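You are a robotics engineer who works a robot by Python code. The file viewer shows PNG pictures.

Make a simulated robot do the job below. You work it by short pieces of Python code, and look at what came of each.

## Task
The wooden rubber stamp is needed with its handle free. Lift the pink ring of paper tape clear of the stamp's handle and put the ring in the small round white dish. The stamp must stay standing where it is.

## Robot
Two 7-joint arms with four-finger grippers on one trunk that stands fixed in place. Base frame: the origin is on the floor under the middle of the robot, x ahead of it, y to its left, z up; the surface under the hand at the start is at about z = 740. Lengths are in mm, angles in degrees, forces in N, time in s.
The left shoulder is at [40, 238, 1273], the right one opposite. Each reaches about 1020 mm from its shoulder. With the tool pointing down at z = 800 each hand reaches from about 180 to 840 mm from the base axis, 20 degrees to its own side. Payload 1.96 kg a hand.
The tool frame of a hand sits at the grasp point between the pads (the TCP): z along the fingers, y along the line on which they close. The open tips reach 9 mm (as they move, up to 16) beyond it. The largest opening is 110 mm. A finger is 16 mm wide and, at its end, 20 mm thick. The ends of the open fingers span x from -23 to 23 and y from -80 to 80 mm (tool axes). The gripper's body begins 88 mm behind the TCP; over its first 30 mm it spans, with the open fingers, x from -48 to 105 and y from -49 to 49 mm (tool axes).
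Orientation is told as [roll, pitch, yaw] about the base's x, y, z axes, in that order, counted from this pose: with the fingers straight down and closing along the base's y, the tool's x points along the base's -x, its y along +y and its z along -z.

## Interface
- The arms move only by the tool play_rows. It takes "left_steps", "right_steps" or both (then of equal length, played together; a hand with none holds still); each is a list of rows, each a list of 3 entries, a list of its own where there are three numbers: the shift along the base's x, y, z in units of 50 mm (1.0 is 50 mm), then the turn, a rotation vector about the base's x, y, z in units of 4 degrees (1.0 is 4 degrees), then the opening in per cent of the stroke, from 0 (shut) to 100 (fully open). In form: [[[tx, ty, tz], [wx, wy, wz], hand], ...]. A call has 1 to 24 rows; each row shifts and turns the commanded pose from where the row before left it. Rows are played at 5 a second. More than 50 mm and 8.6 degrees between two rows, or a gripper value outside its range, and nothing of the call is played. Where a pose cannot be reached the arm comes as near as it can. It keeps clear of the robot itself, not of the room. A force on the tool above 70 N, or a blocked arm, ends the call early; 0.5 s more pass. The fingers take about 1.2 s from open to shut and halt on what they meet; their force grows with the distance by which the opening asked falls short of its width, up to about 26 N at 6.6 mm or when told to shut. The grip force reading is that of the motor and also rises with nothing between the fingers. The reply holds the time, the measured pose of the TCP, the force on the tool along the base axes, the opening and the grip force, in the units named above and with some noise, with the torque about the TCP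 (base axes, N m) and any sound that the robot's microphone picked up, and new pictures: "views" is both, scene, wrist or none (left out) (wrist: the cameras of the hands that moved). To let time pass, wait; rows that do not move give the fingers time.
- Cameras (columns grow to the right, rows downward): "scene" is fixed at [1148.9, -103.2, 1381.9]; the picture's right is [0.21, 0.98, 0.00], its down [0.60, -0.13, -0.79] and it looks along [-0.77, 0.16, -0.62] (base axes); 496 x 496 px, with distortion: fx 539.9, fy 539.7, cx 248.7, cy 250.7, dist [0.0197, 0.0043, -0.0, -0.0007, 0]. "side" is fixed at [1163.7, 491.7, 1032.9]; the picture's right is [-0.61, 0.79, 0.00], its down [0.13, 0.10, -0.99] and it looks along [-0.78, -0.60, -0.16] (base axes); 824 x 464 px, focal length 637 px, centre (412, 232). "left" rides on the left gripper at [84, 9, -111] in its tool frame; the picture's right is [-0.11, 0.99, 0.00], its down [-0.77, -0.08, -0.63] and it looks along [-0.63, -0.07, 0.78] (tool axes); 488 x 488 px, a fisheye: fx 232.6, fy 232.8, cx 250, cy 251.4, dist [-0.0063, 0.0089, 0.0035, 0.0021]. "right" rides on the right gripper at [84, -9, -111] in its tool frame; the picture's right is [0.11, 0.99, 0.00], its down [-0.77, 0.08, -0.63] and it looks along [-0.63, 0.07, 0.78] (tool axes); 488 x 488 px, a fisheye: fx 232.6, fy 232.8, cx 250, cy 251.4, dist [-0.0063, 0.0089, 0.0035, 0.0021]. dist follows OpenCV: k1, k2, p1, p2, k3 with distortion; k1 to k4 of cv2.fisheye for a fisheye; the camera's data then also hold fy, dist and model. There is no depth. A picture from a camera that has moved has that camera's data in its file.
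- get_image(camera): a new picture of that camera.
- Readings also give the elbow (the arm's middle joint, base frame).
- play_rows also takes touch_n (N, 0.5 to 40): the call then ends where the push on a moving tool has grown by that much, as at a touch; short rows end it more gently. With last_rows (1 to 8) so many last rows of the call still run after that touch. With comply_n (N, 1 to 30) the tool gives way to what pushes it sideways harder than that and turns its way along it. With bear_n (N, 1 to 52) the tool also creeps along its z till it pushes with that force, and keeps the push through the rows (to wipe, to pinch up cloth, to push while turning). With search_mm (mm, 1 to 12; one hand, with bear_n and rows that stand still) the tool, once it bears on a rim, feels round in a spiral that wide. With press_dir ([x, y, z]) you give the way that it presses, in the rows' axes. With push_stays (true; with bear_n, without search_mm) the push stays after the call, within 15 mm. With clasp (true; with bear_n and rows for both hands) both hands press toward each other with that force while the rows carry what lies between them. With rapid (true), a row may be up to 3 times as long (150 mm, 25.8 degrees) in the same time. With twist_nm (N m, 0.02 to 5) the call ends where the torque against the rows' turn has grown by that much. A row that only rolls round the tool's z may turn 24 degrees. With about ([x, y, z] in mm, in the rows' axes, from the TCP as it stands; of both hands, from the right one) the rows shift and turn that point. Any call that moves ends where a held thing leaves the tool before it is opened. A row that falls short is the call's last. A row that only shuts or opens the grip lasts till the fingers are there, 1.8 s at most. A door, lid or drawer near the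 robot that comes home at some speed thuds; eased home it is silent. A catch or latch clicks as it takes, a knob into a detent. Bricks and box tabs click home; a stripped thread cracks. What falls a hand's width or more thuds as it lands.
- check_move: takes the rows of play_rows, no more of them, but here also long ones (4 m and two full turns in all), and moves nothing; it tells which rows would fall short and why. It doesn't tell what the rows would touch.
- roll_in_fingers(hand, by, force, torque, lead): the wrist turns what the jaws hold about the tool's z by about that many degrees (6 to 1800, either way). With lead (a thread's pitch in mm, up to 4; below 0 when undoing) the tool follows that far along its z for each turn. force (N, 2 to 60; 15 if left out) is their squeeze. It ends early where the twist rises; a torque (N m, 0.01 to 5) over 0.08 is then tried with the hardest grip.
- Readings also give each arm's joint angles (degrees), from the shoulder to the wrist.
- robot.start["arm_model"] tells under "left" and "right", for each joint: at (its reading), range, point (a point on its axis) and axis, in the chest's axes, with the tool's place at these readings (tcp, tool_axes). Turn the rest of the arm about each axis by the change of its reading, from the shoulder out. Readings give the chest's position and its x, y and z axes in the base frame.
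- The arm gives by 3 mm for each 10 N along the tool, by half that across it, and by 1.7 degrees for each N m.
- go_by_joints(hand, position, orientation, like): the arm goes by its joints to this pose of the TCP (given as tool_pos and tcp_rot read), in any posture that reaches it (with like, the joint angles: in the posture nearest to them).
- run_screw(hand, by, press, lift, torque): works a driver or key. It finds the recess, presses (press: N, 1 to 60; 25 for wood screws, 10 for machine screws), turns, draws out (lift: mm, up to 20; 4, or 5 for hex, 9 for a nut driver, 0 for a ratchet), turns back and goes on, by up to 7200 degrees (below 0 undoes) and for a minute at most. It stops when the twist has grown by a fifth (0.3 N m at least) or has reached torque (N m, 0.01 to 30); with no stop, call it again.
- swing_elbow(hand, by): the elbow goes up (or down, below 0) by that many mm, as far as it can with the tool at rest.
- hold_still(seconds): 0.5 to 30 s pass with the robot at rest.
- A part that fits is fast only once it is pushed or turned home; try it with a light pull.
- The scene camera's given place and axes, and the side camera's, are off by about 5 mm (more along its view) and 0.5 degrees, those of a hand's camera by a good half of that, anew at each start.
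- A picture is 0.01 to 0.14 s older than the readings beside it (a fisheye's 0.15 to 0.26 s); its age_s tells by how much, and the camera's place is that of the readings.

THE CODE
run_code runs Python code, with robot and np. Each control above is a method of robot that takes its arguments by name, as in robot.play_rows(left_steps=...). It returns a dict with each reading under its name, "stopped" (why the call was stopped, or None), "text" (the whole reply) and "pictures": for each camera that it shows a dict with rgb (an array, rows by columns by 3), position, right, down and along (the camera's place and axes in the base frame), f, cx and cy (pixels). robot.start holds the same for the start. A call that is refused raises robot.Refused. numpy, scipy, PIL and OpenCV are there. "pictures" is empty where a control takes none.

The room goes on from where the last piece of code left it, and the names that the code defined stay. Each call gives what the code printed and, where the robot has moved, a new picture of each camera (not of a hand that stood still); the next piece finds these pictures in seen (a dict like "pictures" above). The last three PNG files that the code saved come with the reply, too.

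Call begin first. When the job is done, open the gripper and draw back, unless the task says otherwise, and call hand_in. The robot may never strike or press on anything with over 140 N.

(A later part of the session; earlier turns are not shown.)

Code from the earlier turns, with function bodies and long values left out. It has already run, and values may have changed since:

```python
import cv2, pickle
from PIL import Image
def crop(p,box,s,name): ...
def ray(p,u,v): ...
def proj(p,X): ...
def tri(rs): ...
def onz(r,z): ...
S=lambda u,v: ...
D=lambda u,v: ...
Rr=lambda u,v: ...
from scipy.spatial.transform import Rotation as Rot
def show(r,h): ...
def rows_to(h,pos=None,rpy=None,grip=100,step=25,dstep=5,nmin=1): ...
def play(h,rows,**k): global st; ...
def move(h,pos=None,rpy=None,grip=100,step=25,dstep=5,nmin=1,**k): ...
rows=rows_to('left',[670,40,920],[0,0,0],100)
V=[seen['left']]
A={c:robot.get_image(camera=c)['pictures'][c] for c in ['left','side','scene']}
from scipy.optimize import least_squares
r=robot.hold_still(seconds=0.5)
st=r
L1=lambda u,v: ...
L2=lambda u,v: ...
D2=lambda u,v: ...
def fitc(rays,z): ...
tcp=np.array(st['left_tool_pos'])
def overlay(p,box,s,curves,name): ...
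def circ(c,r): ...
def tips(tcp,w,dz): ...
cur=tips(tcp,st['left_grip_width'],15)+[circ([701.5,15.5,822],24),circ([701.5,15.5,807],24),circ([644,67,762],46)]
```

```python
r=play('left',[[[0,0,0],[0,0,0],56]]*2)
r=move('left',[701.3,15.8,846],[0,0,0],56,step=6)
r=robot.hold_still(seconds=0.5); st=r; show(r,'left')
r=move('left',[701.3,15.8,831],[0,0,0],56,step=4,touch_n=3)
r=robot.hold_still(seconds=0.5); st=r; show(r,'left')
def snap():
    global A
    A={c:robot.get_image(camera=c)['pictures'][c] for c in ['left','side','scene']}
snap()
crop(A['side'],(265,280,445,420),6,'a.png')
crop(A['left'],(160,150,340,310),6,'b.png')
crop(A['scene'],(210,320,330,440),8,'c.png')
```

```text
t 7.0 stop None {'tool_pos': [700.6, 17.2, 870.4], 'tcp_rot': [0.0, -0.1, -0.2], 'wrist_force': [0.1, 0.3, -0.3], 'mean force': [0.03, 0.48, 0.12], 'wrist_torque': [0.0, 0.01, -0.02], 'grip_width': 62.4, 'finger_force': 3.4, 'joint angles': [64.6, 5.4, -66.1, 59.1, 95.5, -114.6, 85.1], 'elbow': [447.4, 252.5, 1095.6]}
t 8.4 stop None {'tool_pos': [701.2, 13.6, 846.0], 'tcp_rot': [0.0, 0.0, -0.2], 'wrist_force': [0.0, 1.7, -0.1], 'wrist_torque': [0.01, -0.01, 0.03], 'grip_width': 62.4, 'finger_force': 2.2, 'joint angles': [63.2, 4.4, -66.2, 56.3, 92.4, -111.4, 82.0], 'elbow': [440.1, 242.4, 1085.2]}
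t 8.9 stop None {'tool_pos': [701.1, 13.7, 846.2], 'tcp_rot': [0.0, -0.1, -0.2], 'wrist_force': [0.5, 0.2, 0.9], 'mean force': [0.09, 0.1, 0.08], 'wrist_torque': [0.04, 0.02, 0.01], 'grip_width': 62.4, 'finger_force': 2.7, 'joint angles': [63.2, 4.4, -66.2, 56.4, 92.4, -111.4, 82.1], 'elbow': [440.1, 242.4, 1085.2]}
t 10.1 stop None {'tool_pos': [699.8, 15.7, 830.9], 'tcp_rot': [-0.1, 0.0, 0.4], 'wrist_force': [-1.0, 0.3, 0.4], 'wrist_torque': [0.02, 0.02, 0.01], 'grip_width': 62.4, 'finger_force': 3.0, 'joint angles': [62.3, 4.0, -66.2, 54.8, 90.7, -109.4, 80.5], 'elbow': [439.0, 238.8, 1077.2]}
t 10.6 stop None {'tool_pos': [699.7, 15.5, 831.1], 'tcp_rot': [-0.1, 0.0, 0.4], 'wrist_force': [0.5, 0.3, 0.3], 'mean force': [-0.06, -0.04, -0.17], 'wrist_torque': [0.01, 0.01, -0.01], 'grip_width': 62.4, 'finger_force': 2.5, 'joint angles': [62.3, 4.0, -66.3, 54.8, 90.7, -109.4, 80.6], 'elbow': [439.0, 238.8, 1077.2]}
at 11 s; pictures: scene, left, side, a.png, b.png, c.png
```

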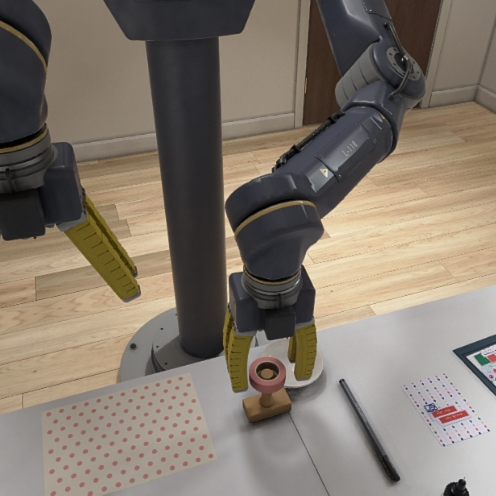

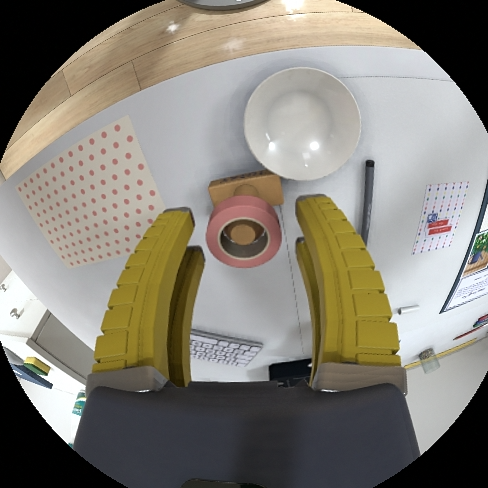

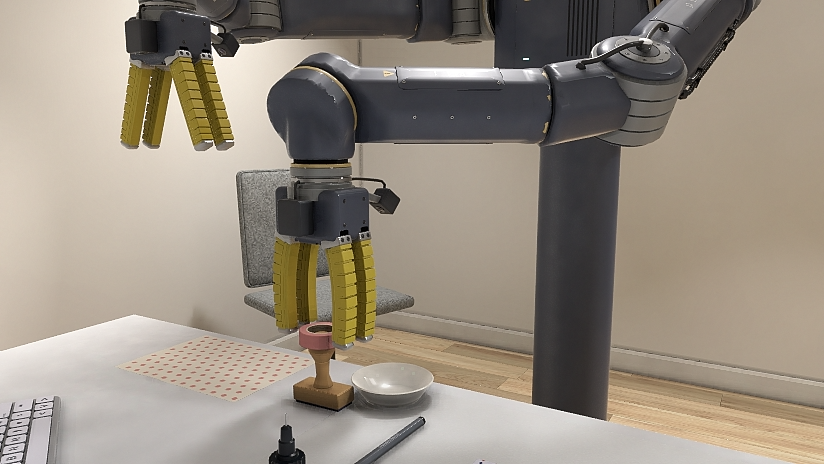

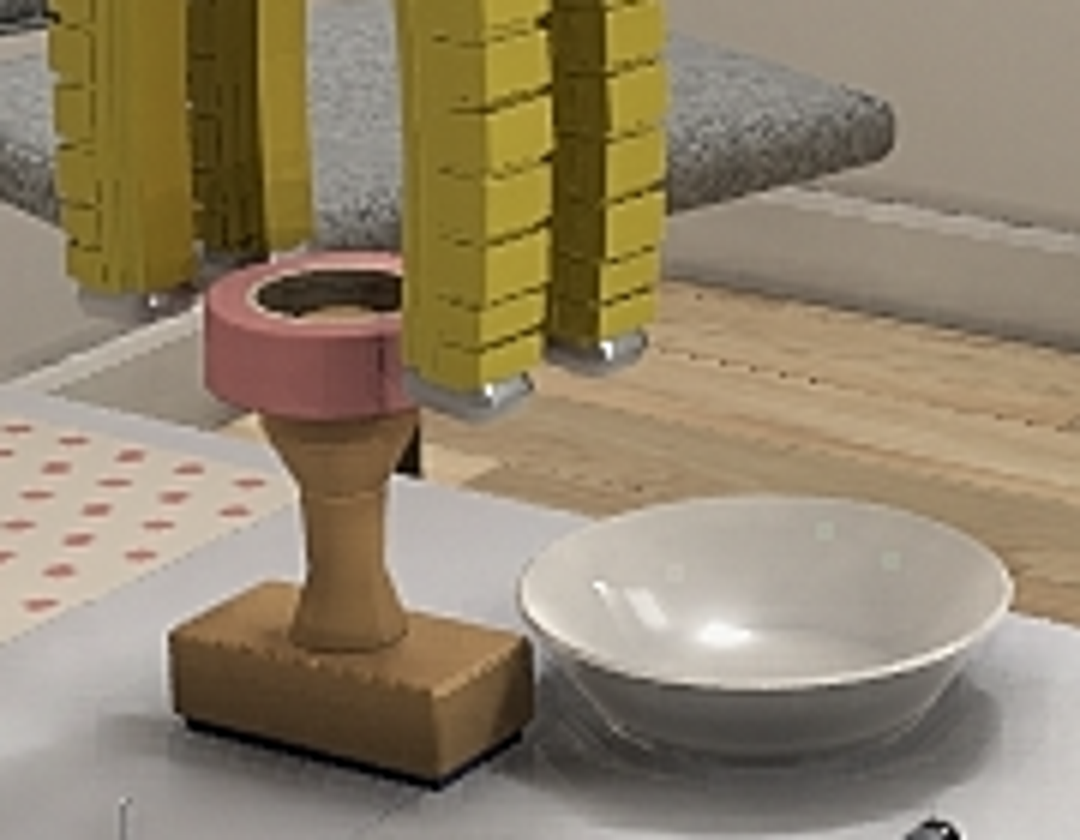

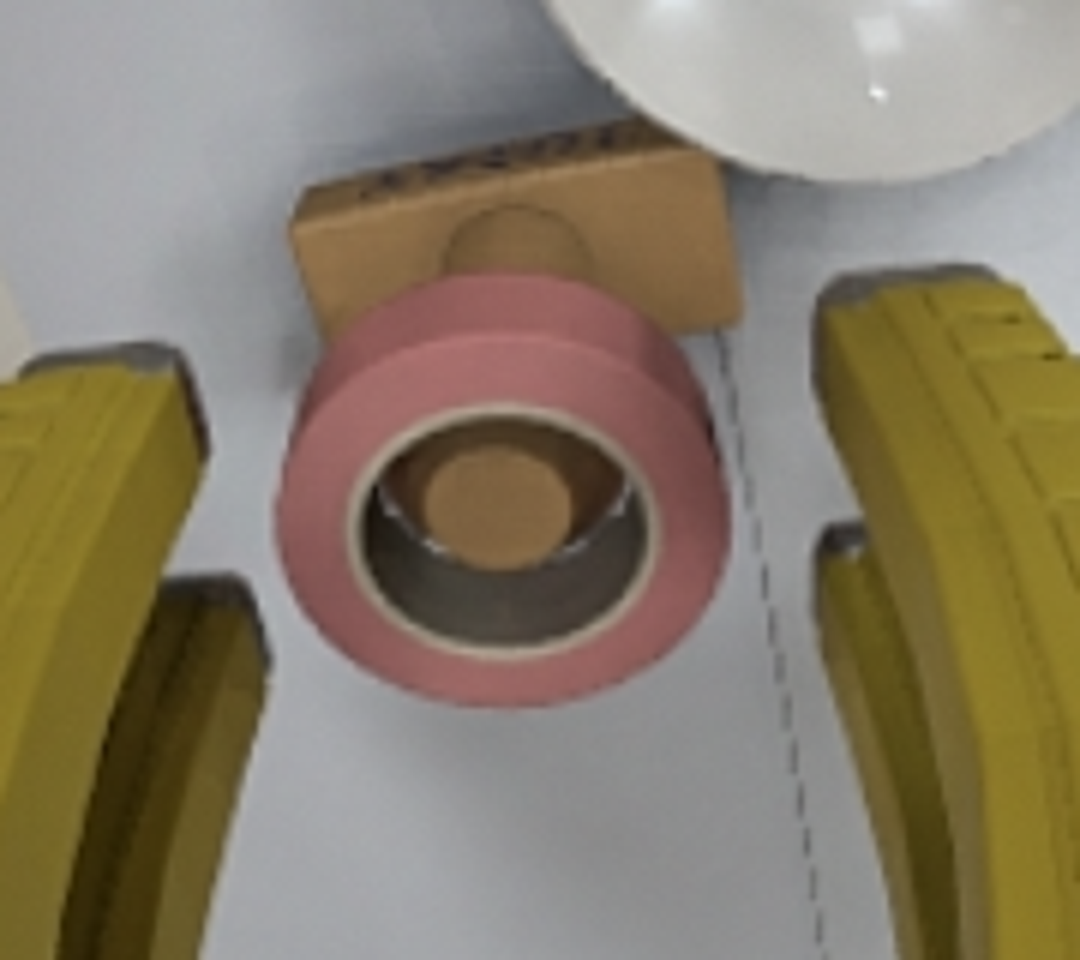

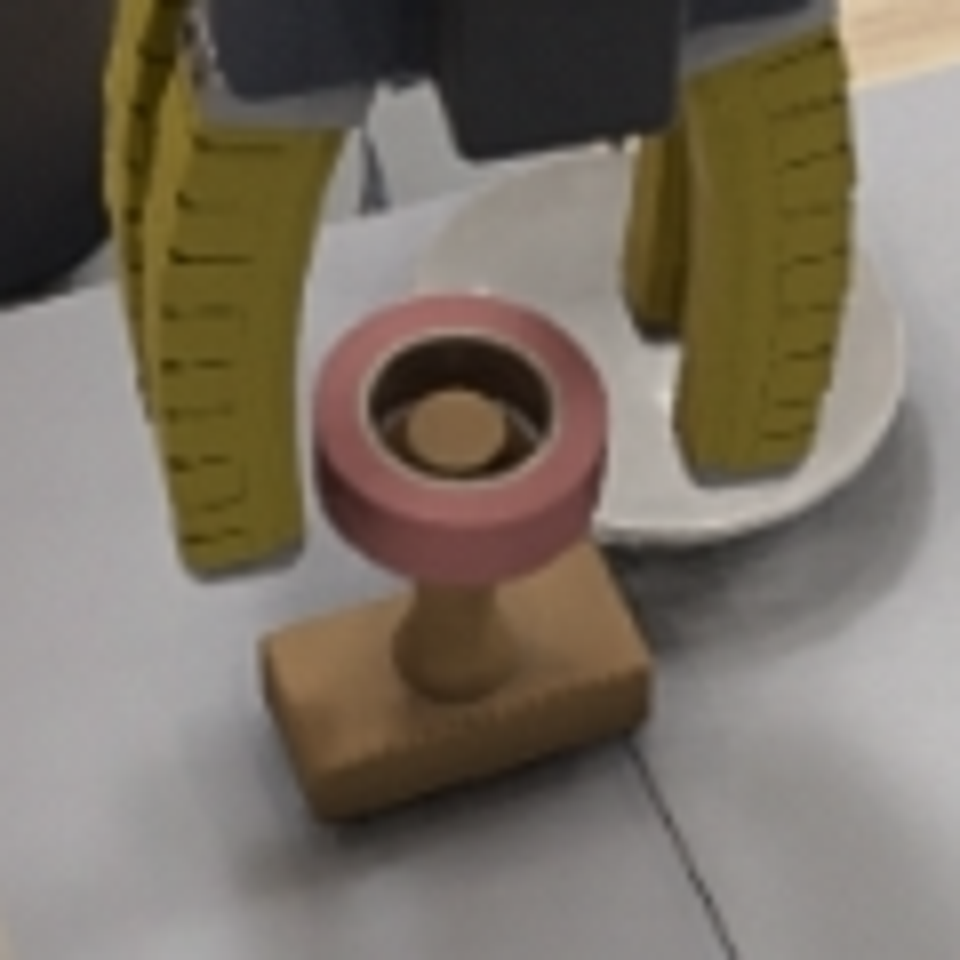

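```python
V.append(A['left']); tcp=np.array(st['left_tool_pos'])
L3=lambda u,v: ray(V[2],160+u/6-.5,150+v/6-.5)
for z in (819,822,825):
    print(z,'L3',fitc([L3(*p) for p in [(354,530),(655,530),(505,408),(505,655)]],z),fitc([L3(*p) for p in [(276,530),(732,530),(505,335),(505,708)]],z))
for nm,p in {'near +y in -x':(815,305),'near +y in +x':(815,388),'near -y -x':(180,350),'near -y +x':(210,452),'far -y -x':(245,580),'far -y +x':(273,668),'far +y -x':(817,535),'far +y +x':(815,620)}.items():
    print(nm,[(onz(L3(*p),tcp[2]-dz)).round(1) for dz in (12,14)])
print(tcp)
cur=tips(tcp,st['left_grip_width'],14)+[circ([701.5,15.9,824],24.2),circ([701.5,15.9,809],24.2)]
overlay(A['side'],(265,290,400,390),8,cur,'a.png')
```

```text
819 L3 (array([704.6,  11.8,  16.6]), np.float64(0.1)) (array([704.6,  11.7,  25.2]), np.float64(0.04))
822 L3 (array([702.5,  12.1,  16.2]), np.float64(0.1)) (array([702.4,  12. ,  24.6]), np.float64(0.04))
825 L3 (array([700.3,  12.5,  15.8]), np.float64(0.1)) (array([700.3,  12.4,  24. ]), np.float64(0.04))
near +y in -x [array([678.8,  45.8, 819.1]), array([679.8,  46.1, 817.1])]
near +y in +x [array([688.4,  45.8, 819.1]), array([689.6,  46.2, 817.1])]
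near -y -x [array([677.2, -18.4, 819.1]), array([678.2, -19.1, 817.1])]
near -y +x [array([689.8, -18.1, 819.1]), array([691. , -18.8, 817.1])]
far -y -x [array([707.1, -18.2, 819.1]), array([708.6, -18.9, 817.1])]
far -y +x [array([720.5, -17.9, 819.1]), array([722.2, -18.6, 817.1])]
far +y -x [array([707.3,  46.3, 819.1]), array([708.7,  46.7, 817.1])]
far +y +x [array([719.5,  46.4, 819.1]), array([721.2,  46.7, 817.1])]
[699.7  15.5 831.1]
at 11 s; pictures: a.png
```

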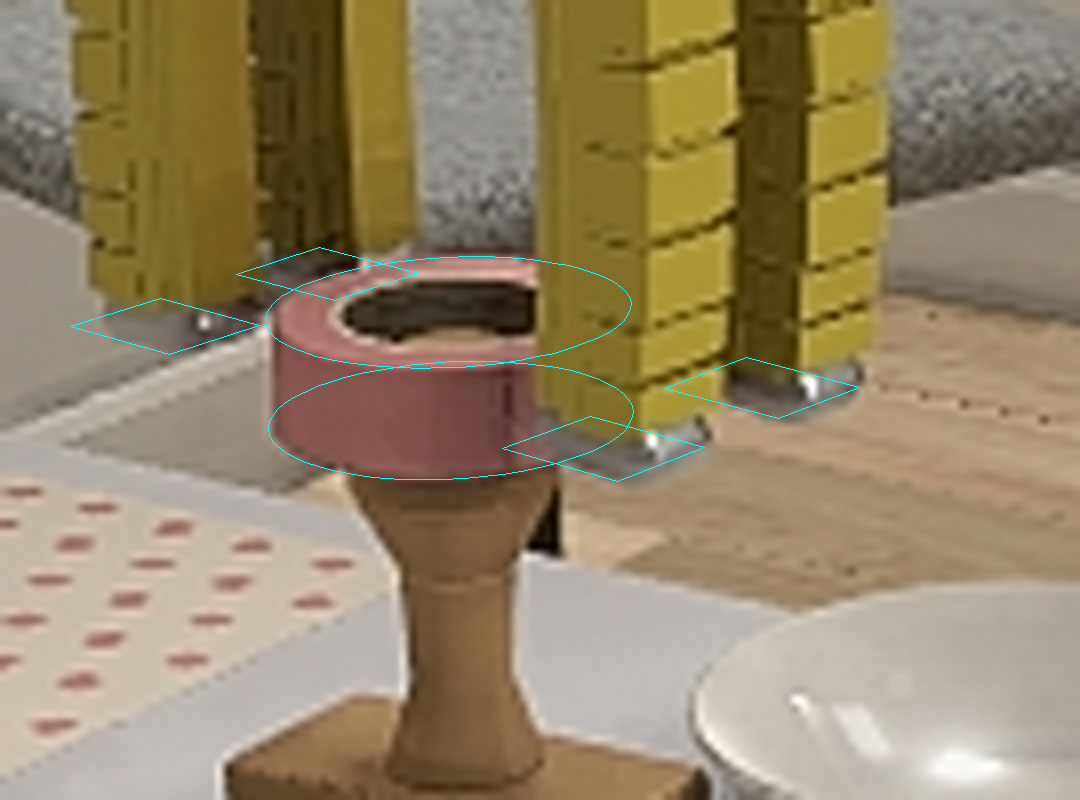

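```python
r=play('left',[[[1.3/50,0,-0.5/50],[0,0,0],56],[[0,0,0],[0,0,0],52],[[0,0,0],[0,0,0],48],[[0,0,0],[0,0,0],44],[[0,0,0],[0,0,0],44]])
r=robot.hold_still(seconds=0.6); st=r; show(r,'left')
snap()
crop(A['side'],(265,290,400,420),7,'a.png')
crop(A['left'],(160,150,340,310),6,'b.png')
crop(A['scene'],(210,320,330,440),8,'c.png')
```

```text
t 11.9 stop None {'tool_pos': [701.9, 16.2, 831.3], 'tcp_rot': [-0.2, 0.0, 0.4], 'wrist_force': [0.8, 0.5, 0.9], 'mean force': [0.16, -0.02, -0.37], 'wrist_torque': [-0.02, 0.0, -0.01], 'grip_width': 49.6, 'finger_force': 2.8, 'joint angles': [62.3, 3.9, -66.2, 54.4, 90.6, -109.3, 80.3], 'elbow': [437.2, 238.9, 1081.6]}
t 12.5 stop None {'tool_pos': [701.9, 16.2, 831.2], 'tcp_rot': [-0.2, 0.0, 0.4], 'wrist_force': [-0.6, -0.2, 0.0], 'mean force': [0.14, -0.08, -0.05], 'wrist_torque': [-0.01, 0.01, 0.01], 'grip_width': 49.6, 'finger_force': 3.5, 'joint angles': [62.3, 3.9, -66.2, 54.4, 90.6, -109.3, 80.3], 'elbow': [437.2, 238.9, 1081.6]}
at 13 s; pictures: scene, left, side, a.png, b.png, c.png
```

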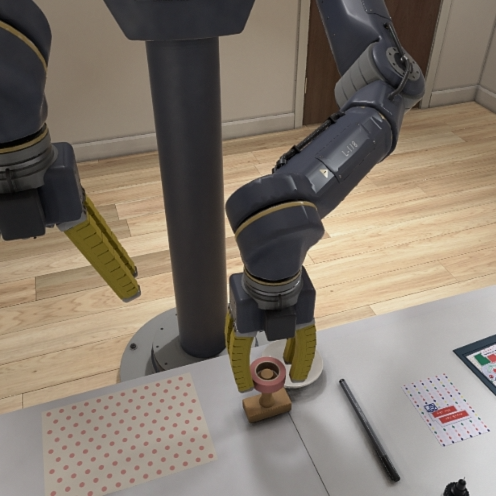

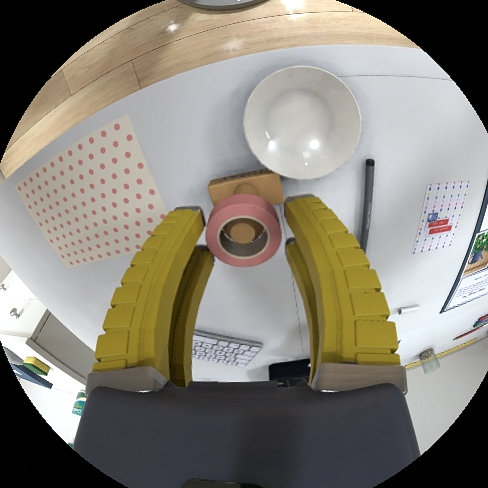

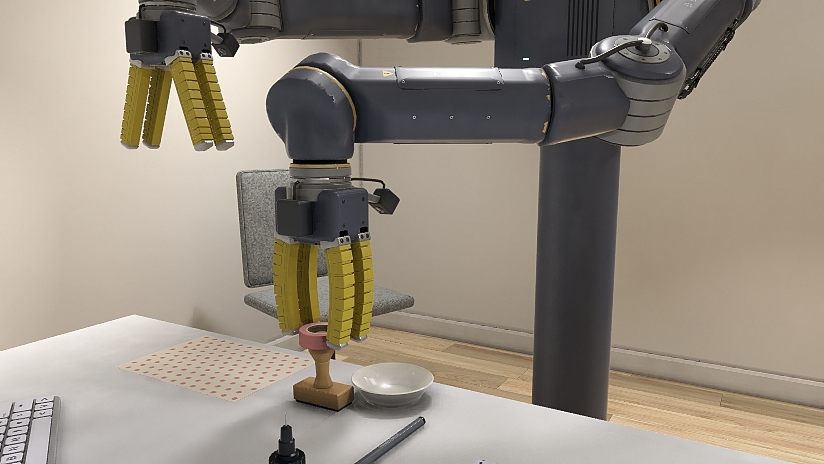

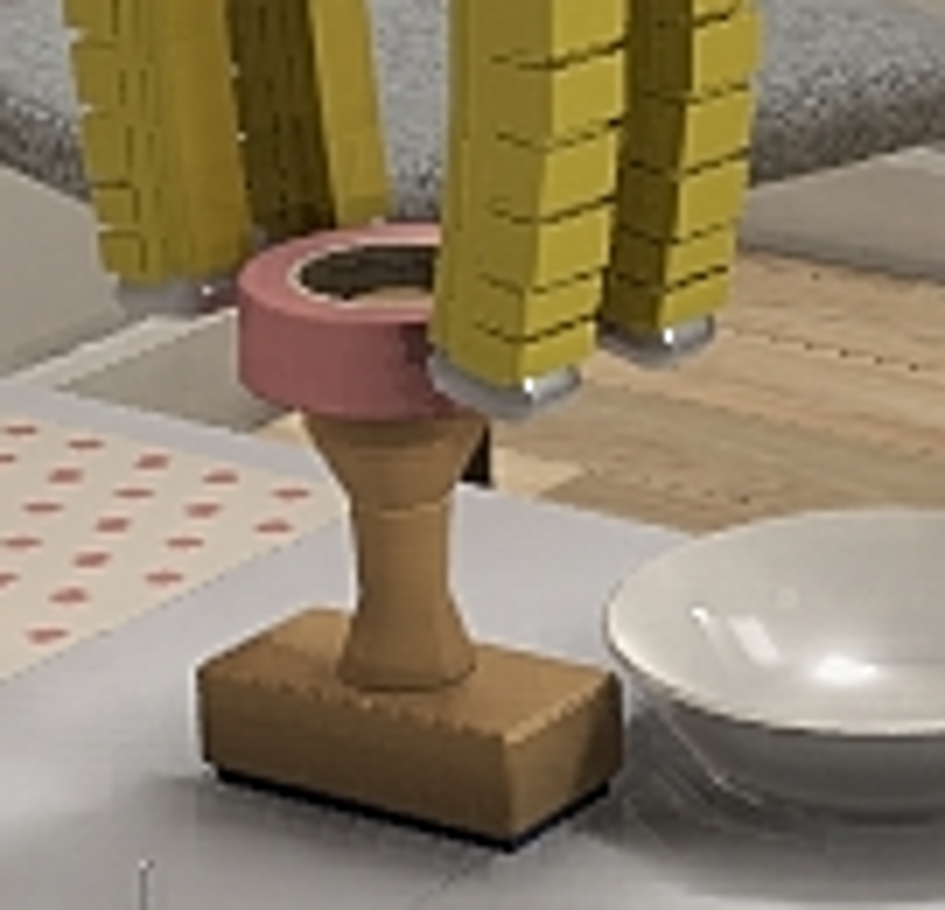

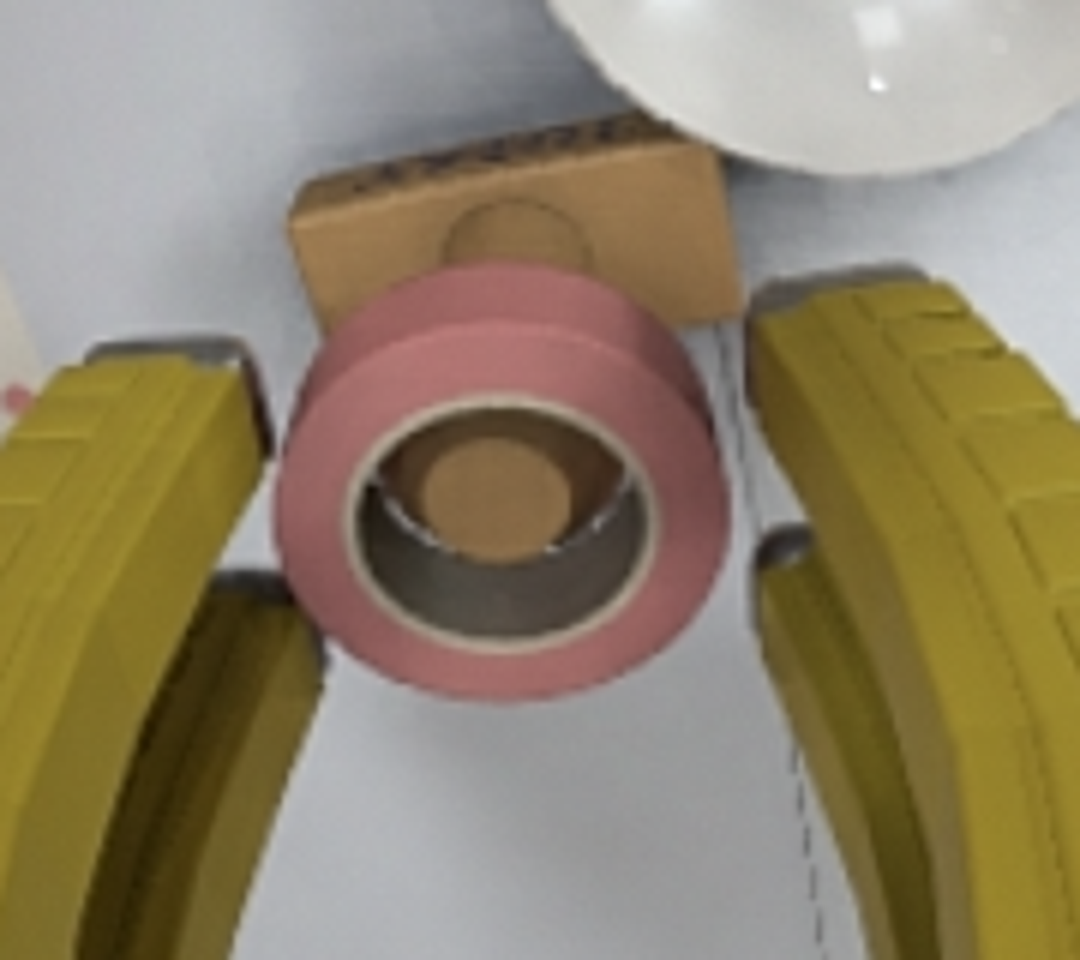

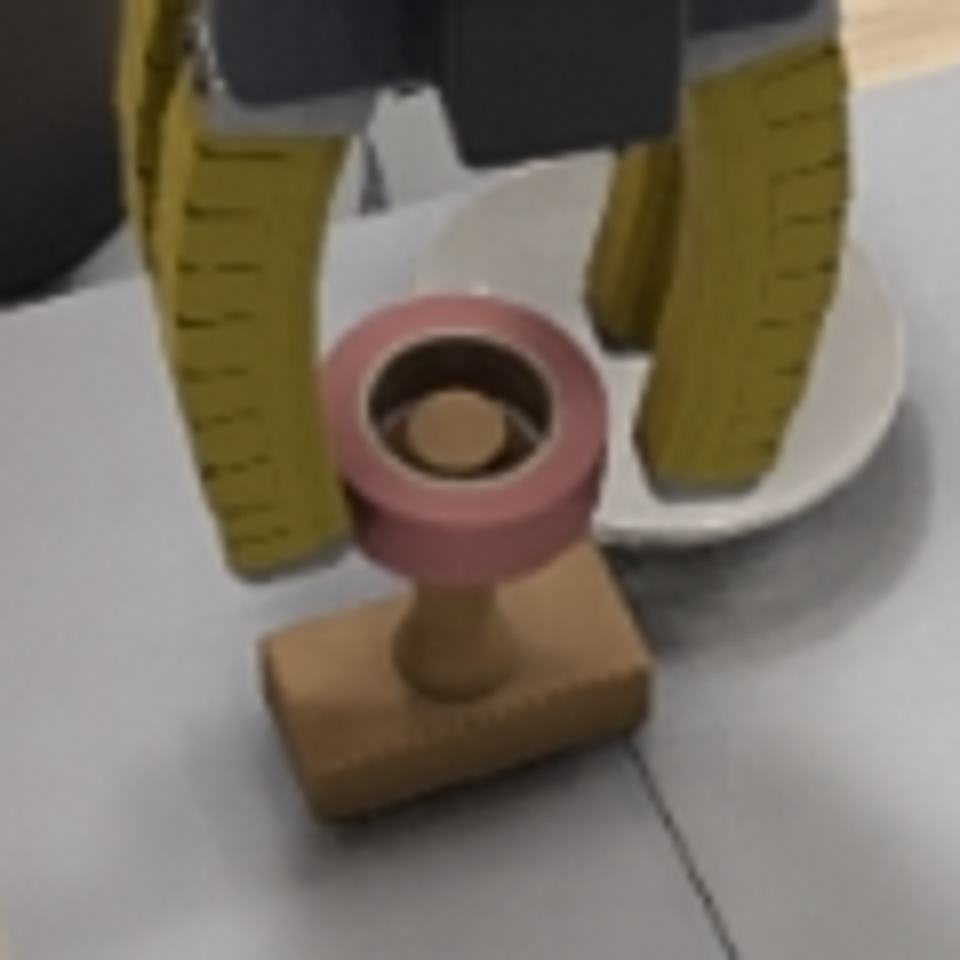

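```python
r=play('left',[[[0,-1.0/50,-1.2/50],[0,0,0],44],[[0,0,0],[0,0,0],44],[[0,0,0],[0,0,0],44]])
r=play('left',[[[0,0,0],[0,0,0],40],[[0,0,0],[0,0,0],40],[[0,0,0],[0,0,0],36],[[0,0,0],[0,0,0],36]])
r=robot.hold_still(seconds=0.6); st=r; show(r,'left')
snap()
crop(A['side'],(265,290,400,420),7,'a.png')
crop(A['left'],(160,150,340,310),6,'b.png')
crop(A['scene'],(210,320,330,440),8,'c.png')
```

```text
t 13.2 stop None {'tool_pos': [703.7, 15.2, 830.2], 'tcp_rot': [-0.2, 0.0, 0.4], 'wrist_force': [-0.1, -0.5, 0.1], 'mean force': [-0.2, -0.2, -0.25], 'wrist_torque': [0.01, 0.01, 0.03], 'grip_width': 49.6, 'finger_force': 3.3, 'joint angles': [62.3, 3.7, -66.2, 54.2, 90.4, -109.0, 80.1], 'elbow': [439.9, 239.0, 1076.7]}
t 15.0 stop None {'tool_pos': [703.7, 15.3, 830.1], 'tcp_rot': [-0.2, 0.0, 0.4], 'wrist_force': [0.2, 0.1, -0.2], 'mean force': [0.18, 0.02, -0.04], 'wrist_torque': [0.01, -0.04, 0.03], 'grip_width': 41.0, 'finger_force': 3.8, 'joint angles': [62.3, 3.8, -66.2, 54.2, 90.4, -109.0, 80.1], 'elbow': [439.9, 239.0, 1076.7]}
t 15.6 stop None {'tool_pos': [703.7, 15.3, 830.1], 'tcp_rot': [-0.1, 0.0, 0.4], 'wrist_force': [0.2, 0.4, 0.3], 'mean force': [-0.35, -0.19, -0.03], 'wrist_torque': [0.02, -0.01, -0.01], 'grip_width': 41.0, 'finger_force': 3.9, 'joint angles': [62.3, 3.8, -66.2, 54.2, 90.4, -109.0, 80.1], 'elbow': [439.9, 239.0, 1076.7]}
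at 16 s; pictures: scene, left, side, a.png, b.png, c.png
```

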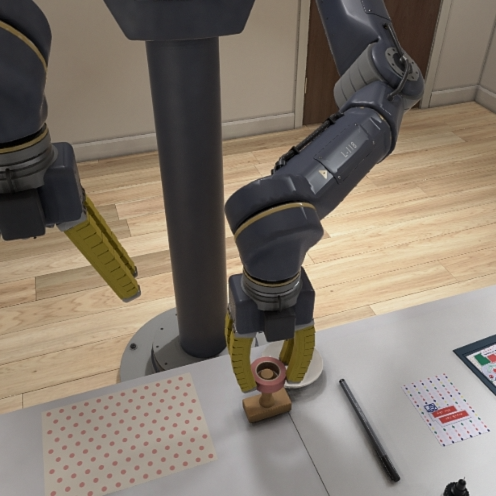

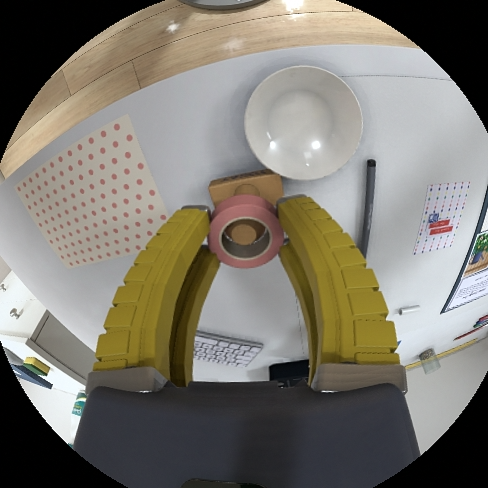

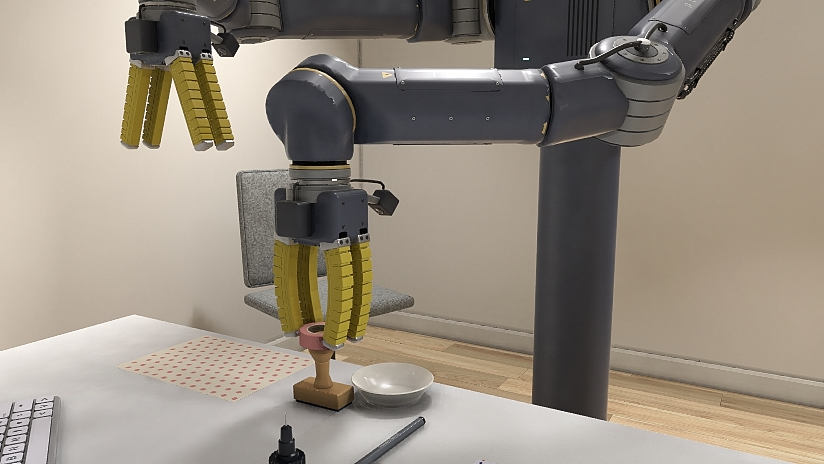

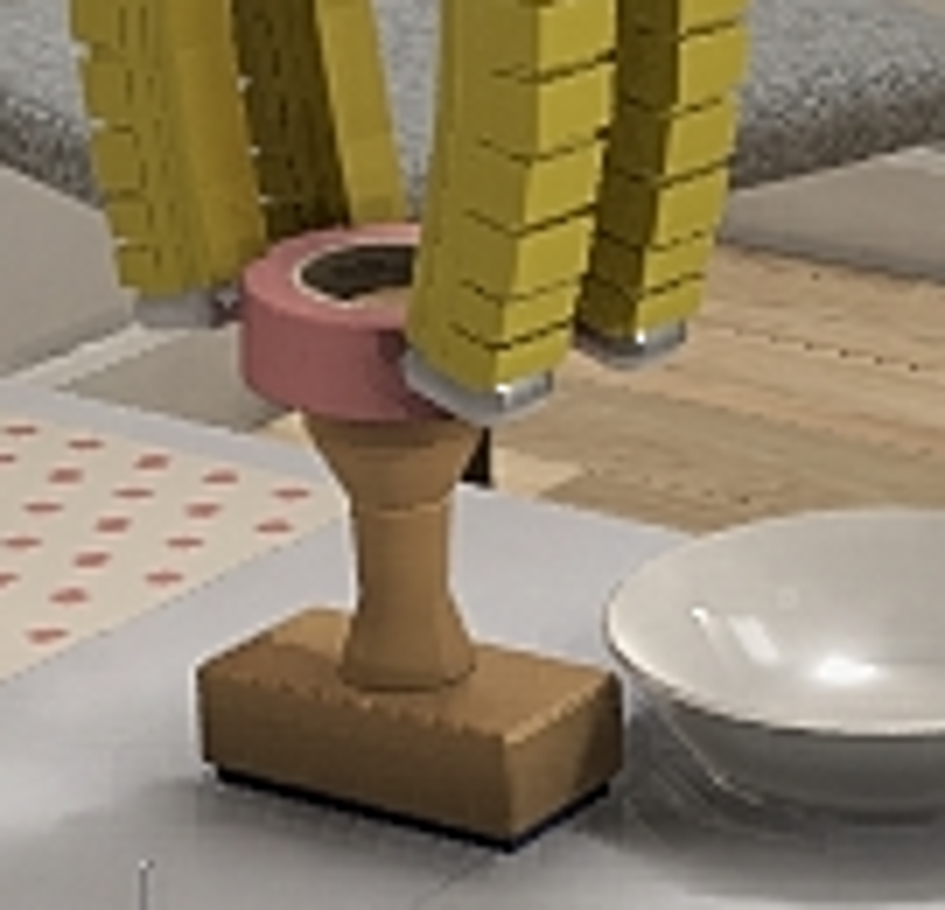

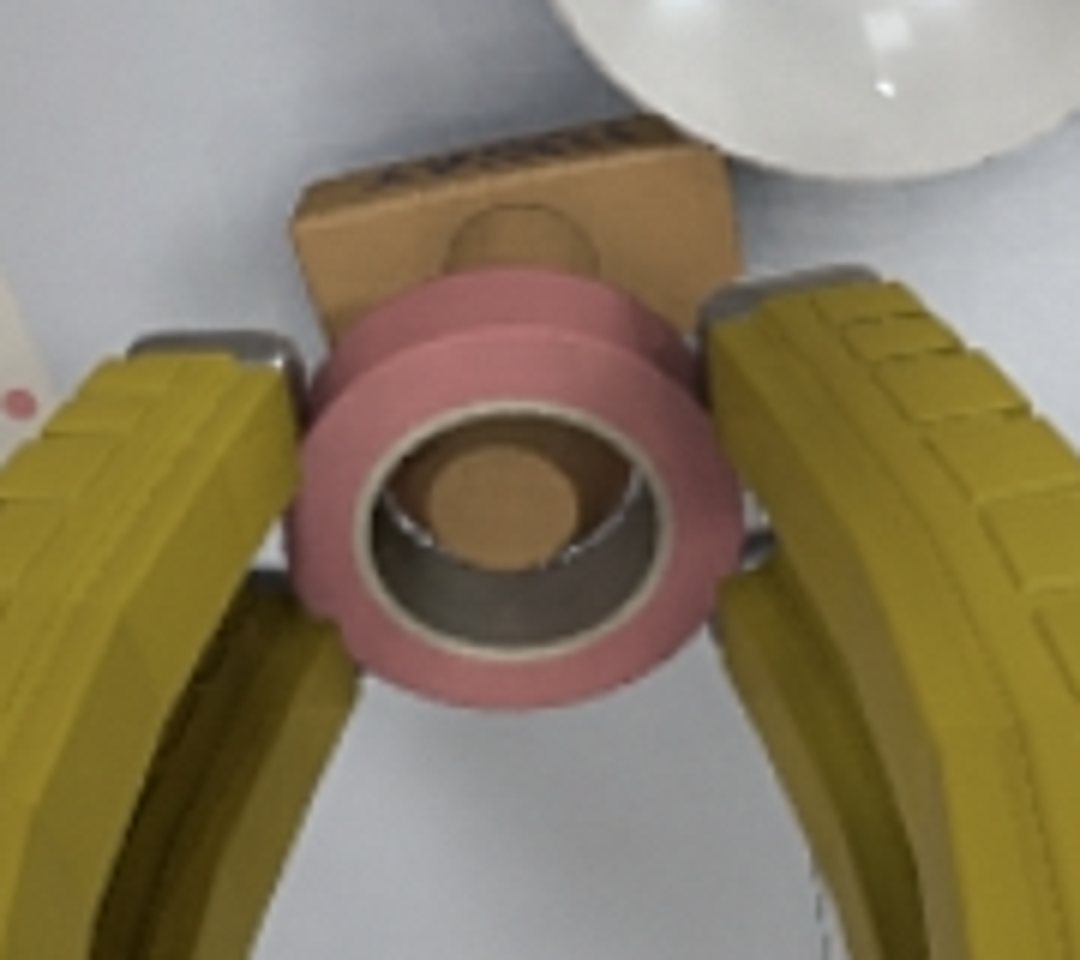

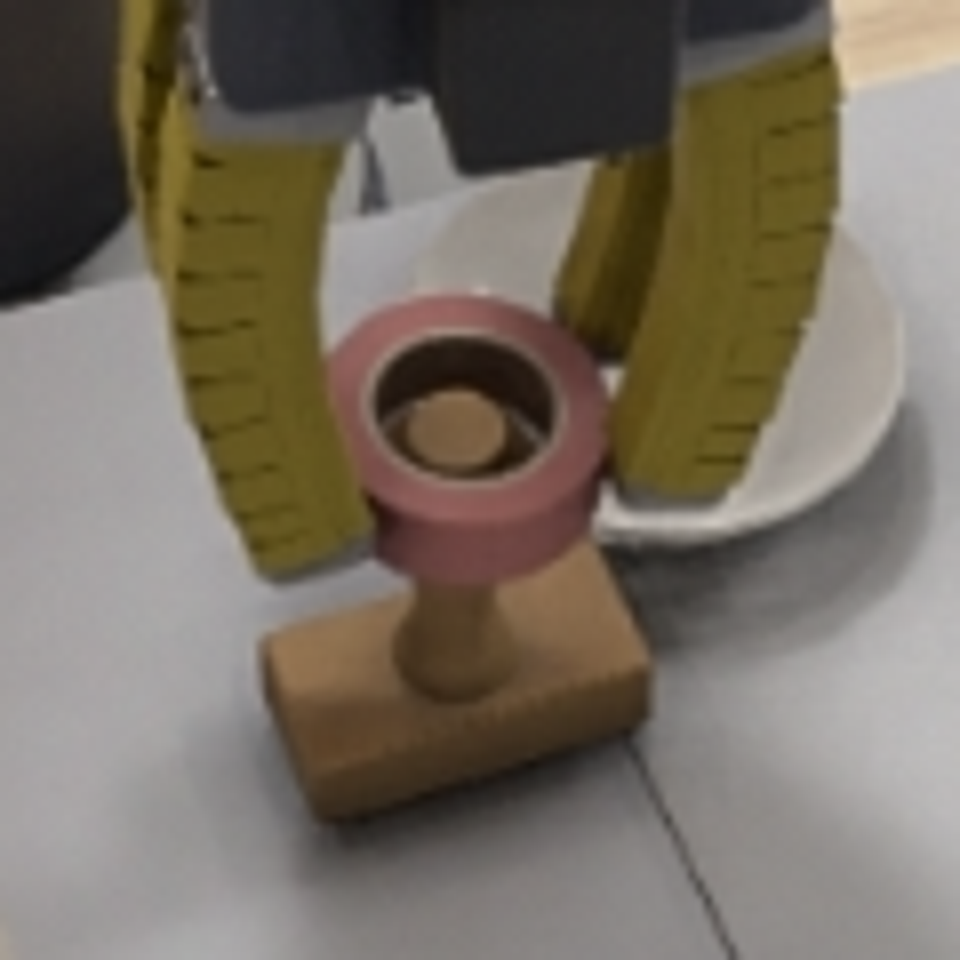

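```python
r=play('left',[[[0,0,0],[0,0,0],32],[[0,0,0],[0,0,0],32]])
r=robot.hold_still(seconds=0.6); st=r; show(r,'left')
snap()
crop(A['side'],(265,290,400,420),7,'a.png')
crop(A['left'],(160,150,340,310),6,'b.png')
```

```text
t 16.6 stop None {'tool_pos': [703.7, 15.2, 830.6], 'tcp_rot': [-0.2, 0.0, 0.5], 'wrist_force': [0.6, -0.2, 0.1], 'mean force': [-0.15, 0.39, 0.54], 'wrist_torque': [0.02, -0.03, 0.01], 'grip_width': 39.2, 'finger_force': 13.5, 'joint angles': [62.3, 3.8, -66.2, 54.3, 90.4, -109.1, 80.2], 'elbow': [438.0, 236.8, 1083.2]}
t 17.2 stop None {'tool_pos': [703.7, 15.2, 830.6], 'tcp_rot': [-0.2, 0.0, 0.4], 'wrist_force': [0.0, 0.4, 0.9], 'mean force': [0.06, 0.03, 0.74], 'wrist_torque': [-0.02, 0.01, 0.02], 'grip_width': 39.2, 'finger_force': 13.4, 'joint angles': [62.3, 3.8, -66.2, 54.3, 90.4, -109.1, 80.2], 'elbow': [438.0, 236.8, 1083.2]}
at 17 s; pictures: scene, side, a.png, b.png
```

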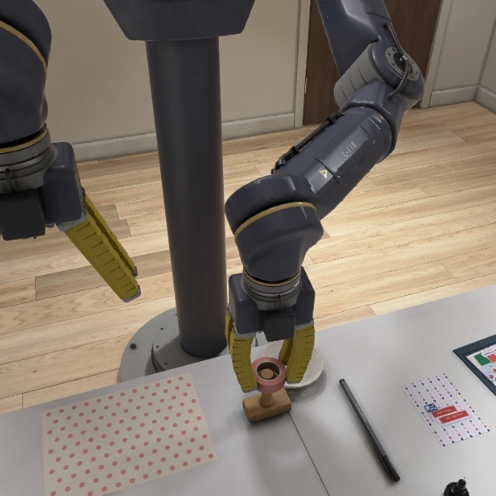

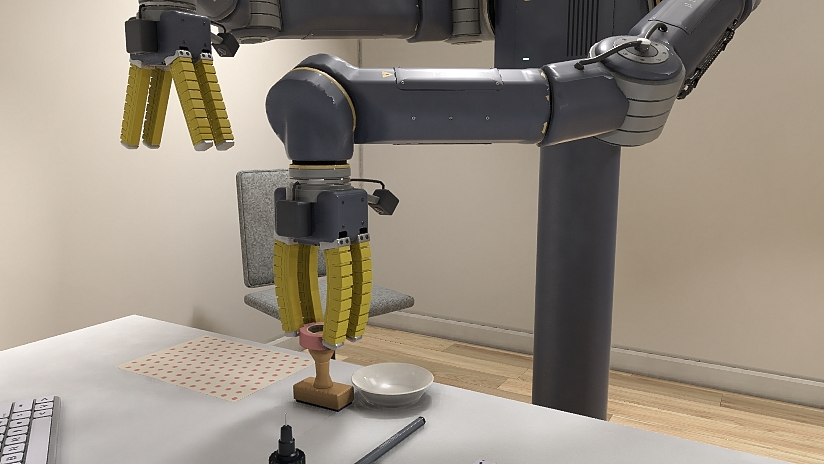

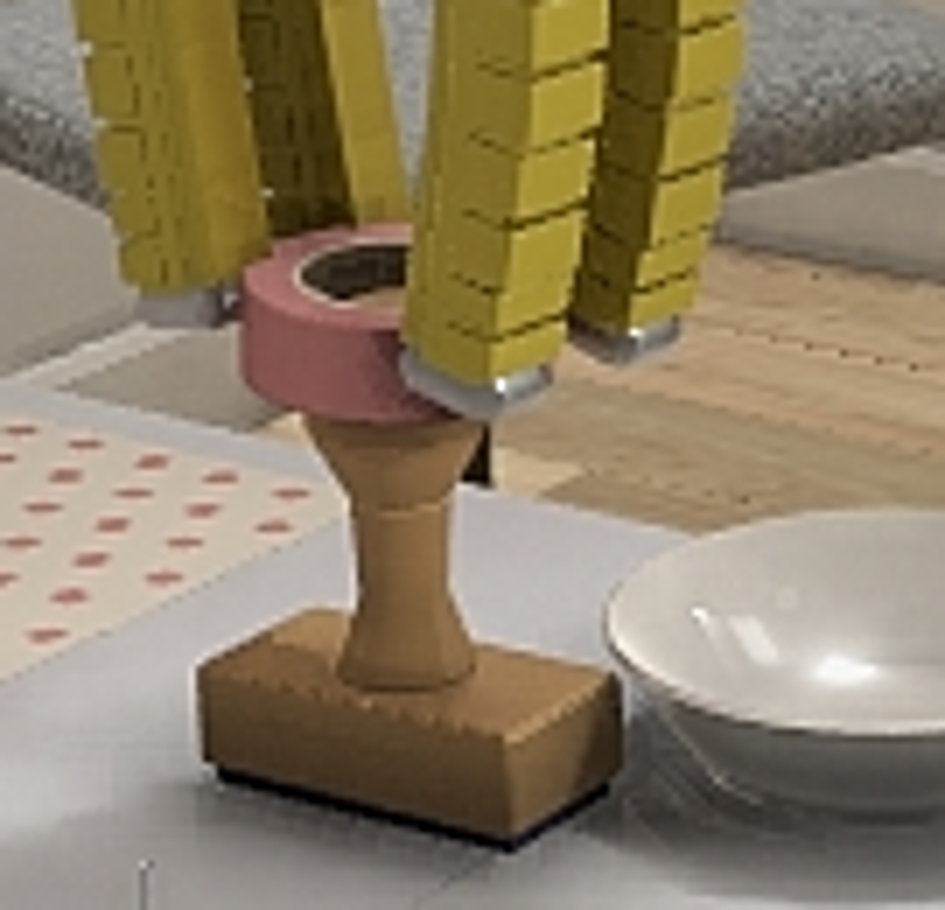

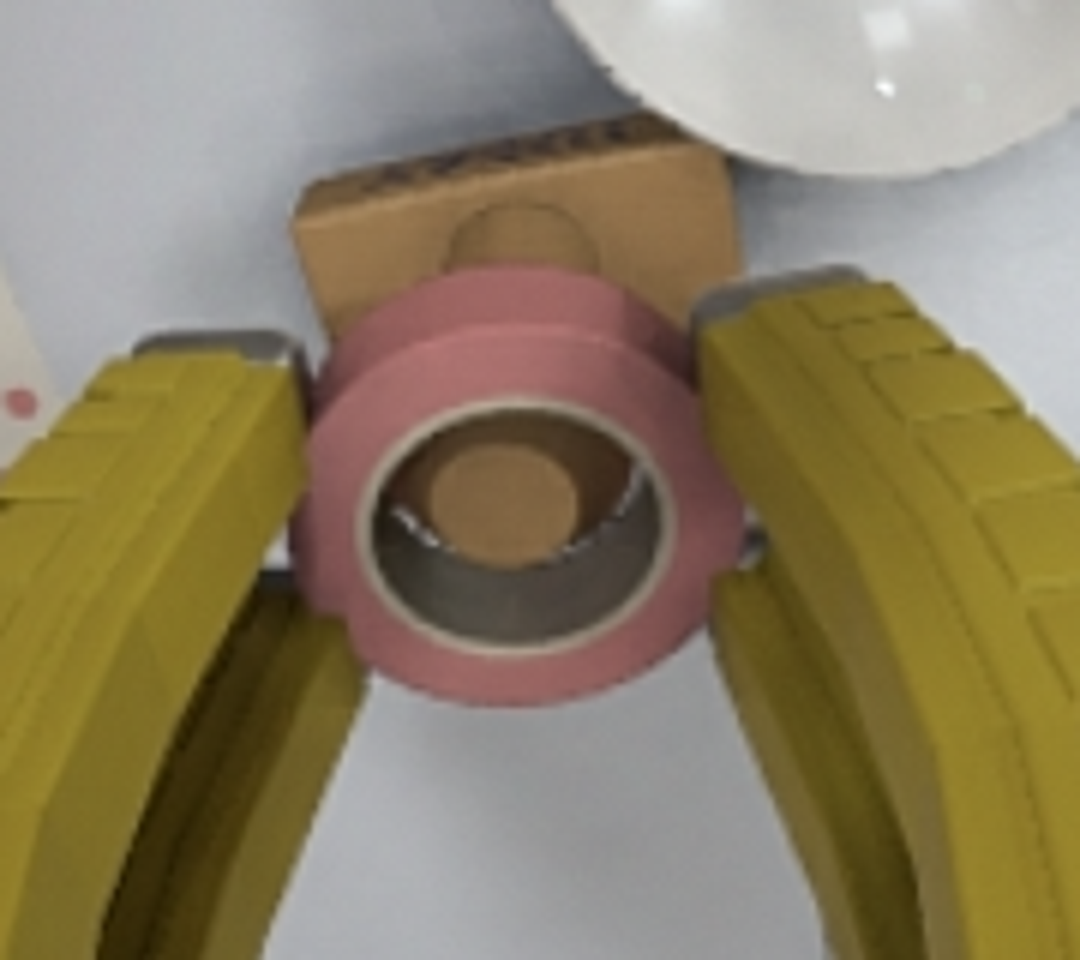

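```python
r=play('left',[[[0,0,1.6/50],[0,0,0],32]]*5)
r=robot.hold_still(seconds=0.5); st=r; show(r,'left')
snap()
crop(A['side'],(265,290,400,420),7,'a.png')
crop(A['left'],(160,150,340,310),6,'b.png')
```

```text
t 18.5 stop None {'tool_pos': [701.4, 13.5, 838.8], 'tcp_rot': [-0.2, 0.0, 0.5], 'wrist_force': [-0.4, 0.0, -0.8], 'wrist_torque': [0.0, -0.02, -0.01], 'grip_width': 39.2, 'finger_force': 13.1, 'joint angles': [62.7, 4.1, -66.1, 55.2, 91.3, -110.2, 81.2], 'elbow': [439.6, 237.6, 1082.6]}
t 19.0 stop None {'tool_pos': [701.4, 13.5, 839.1], 'tcp_rot': [-0.2, 0.0, 0.4], 'wrist_force': [-1.0, -0.1, 0.3], 'mean force': [-0.2, 0.41, -0.2], 'wrist_torque': [0.0, 0.02, -0.01], 'grip_width': 39.2, 'finger_force': 12.5, 'joint angles': [62.7, 4.1, -66.1, 55.2, 91.3, -110.2, 81.3], 'elbow': [439.6, 237.6, 1082.6]}
at 19 s; pictures: scene, left, side, a.png, b.png
```

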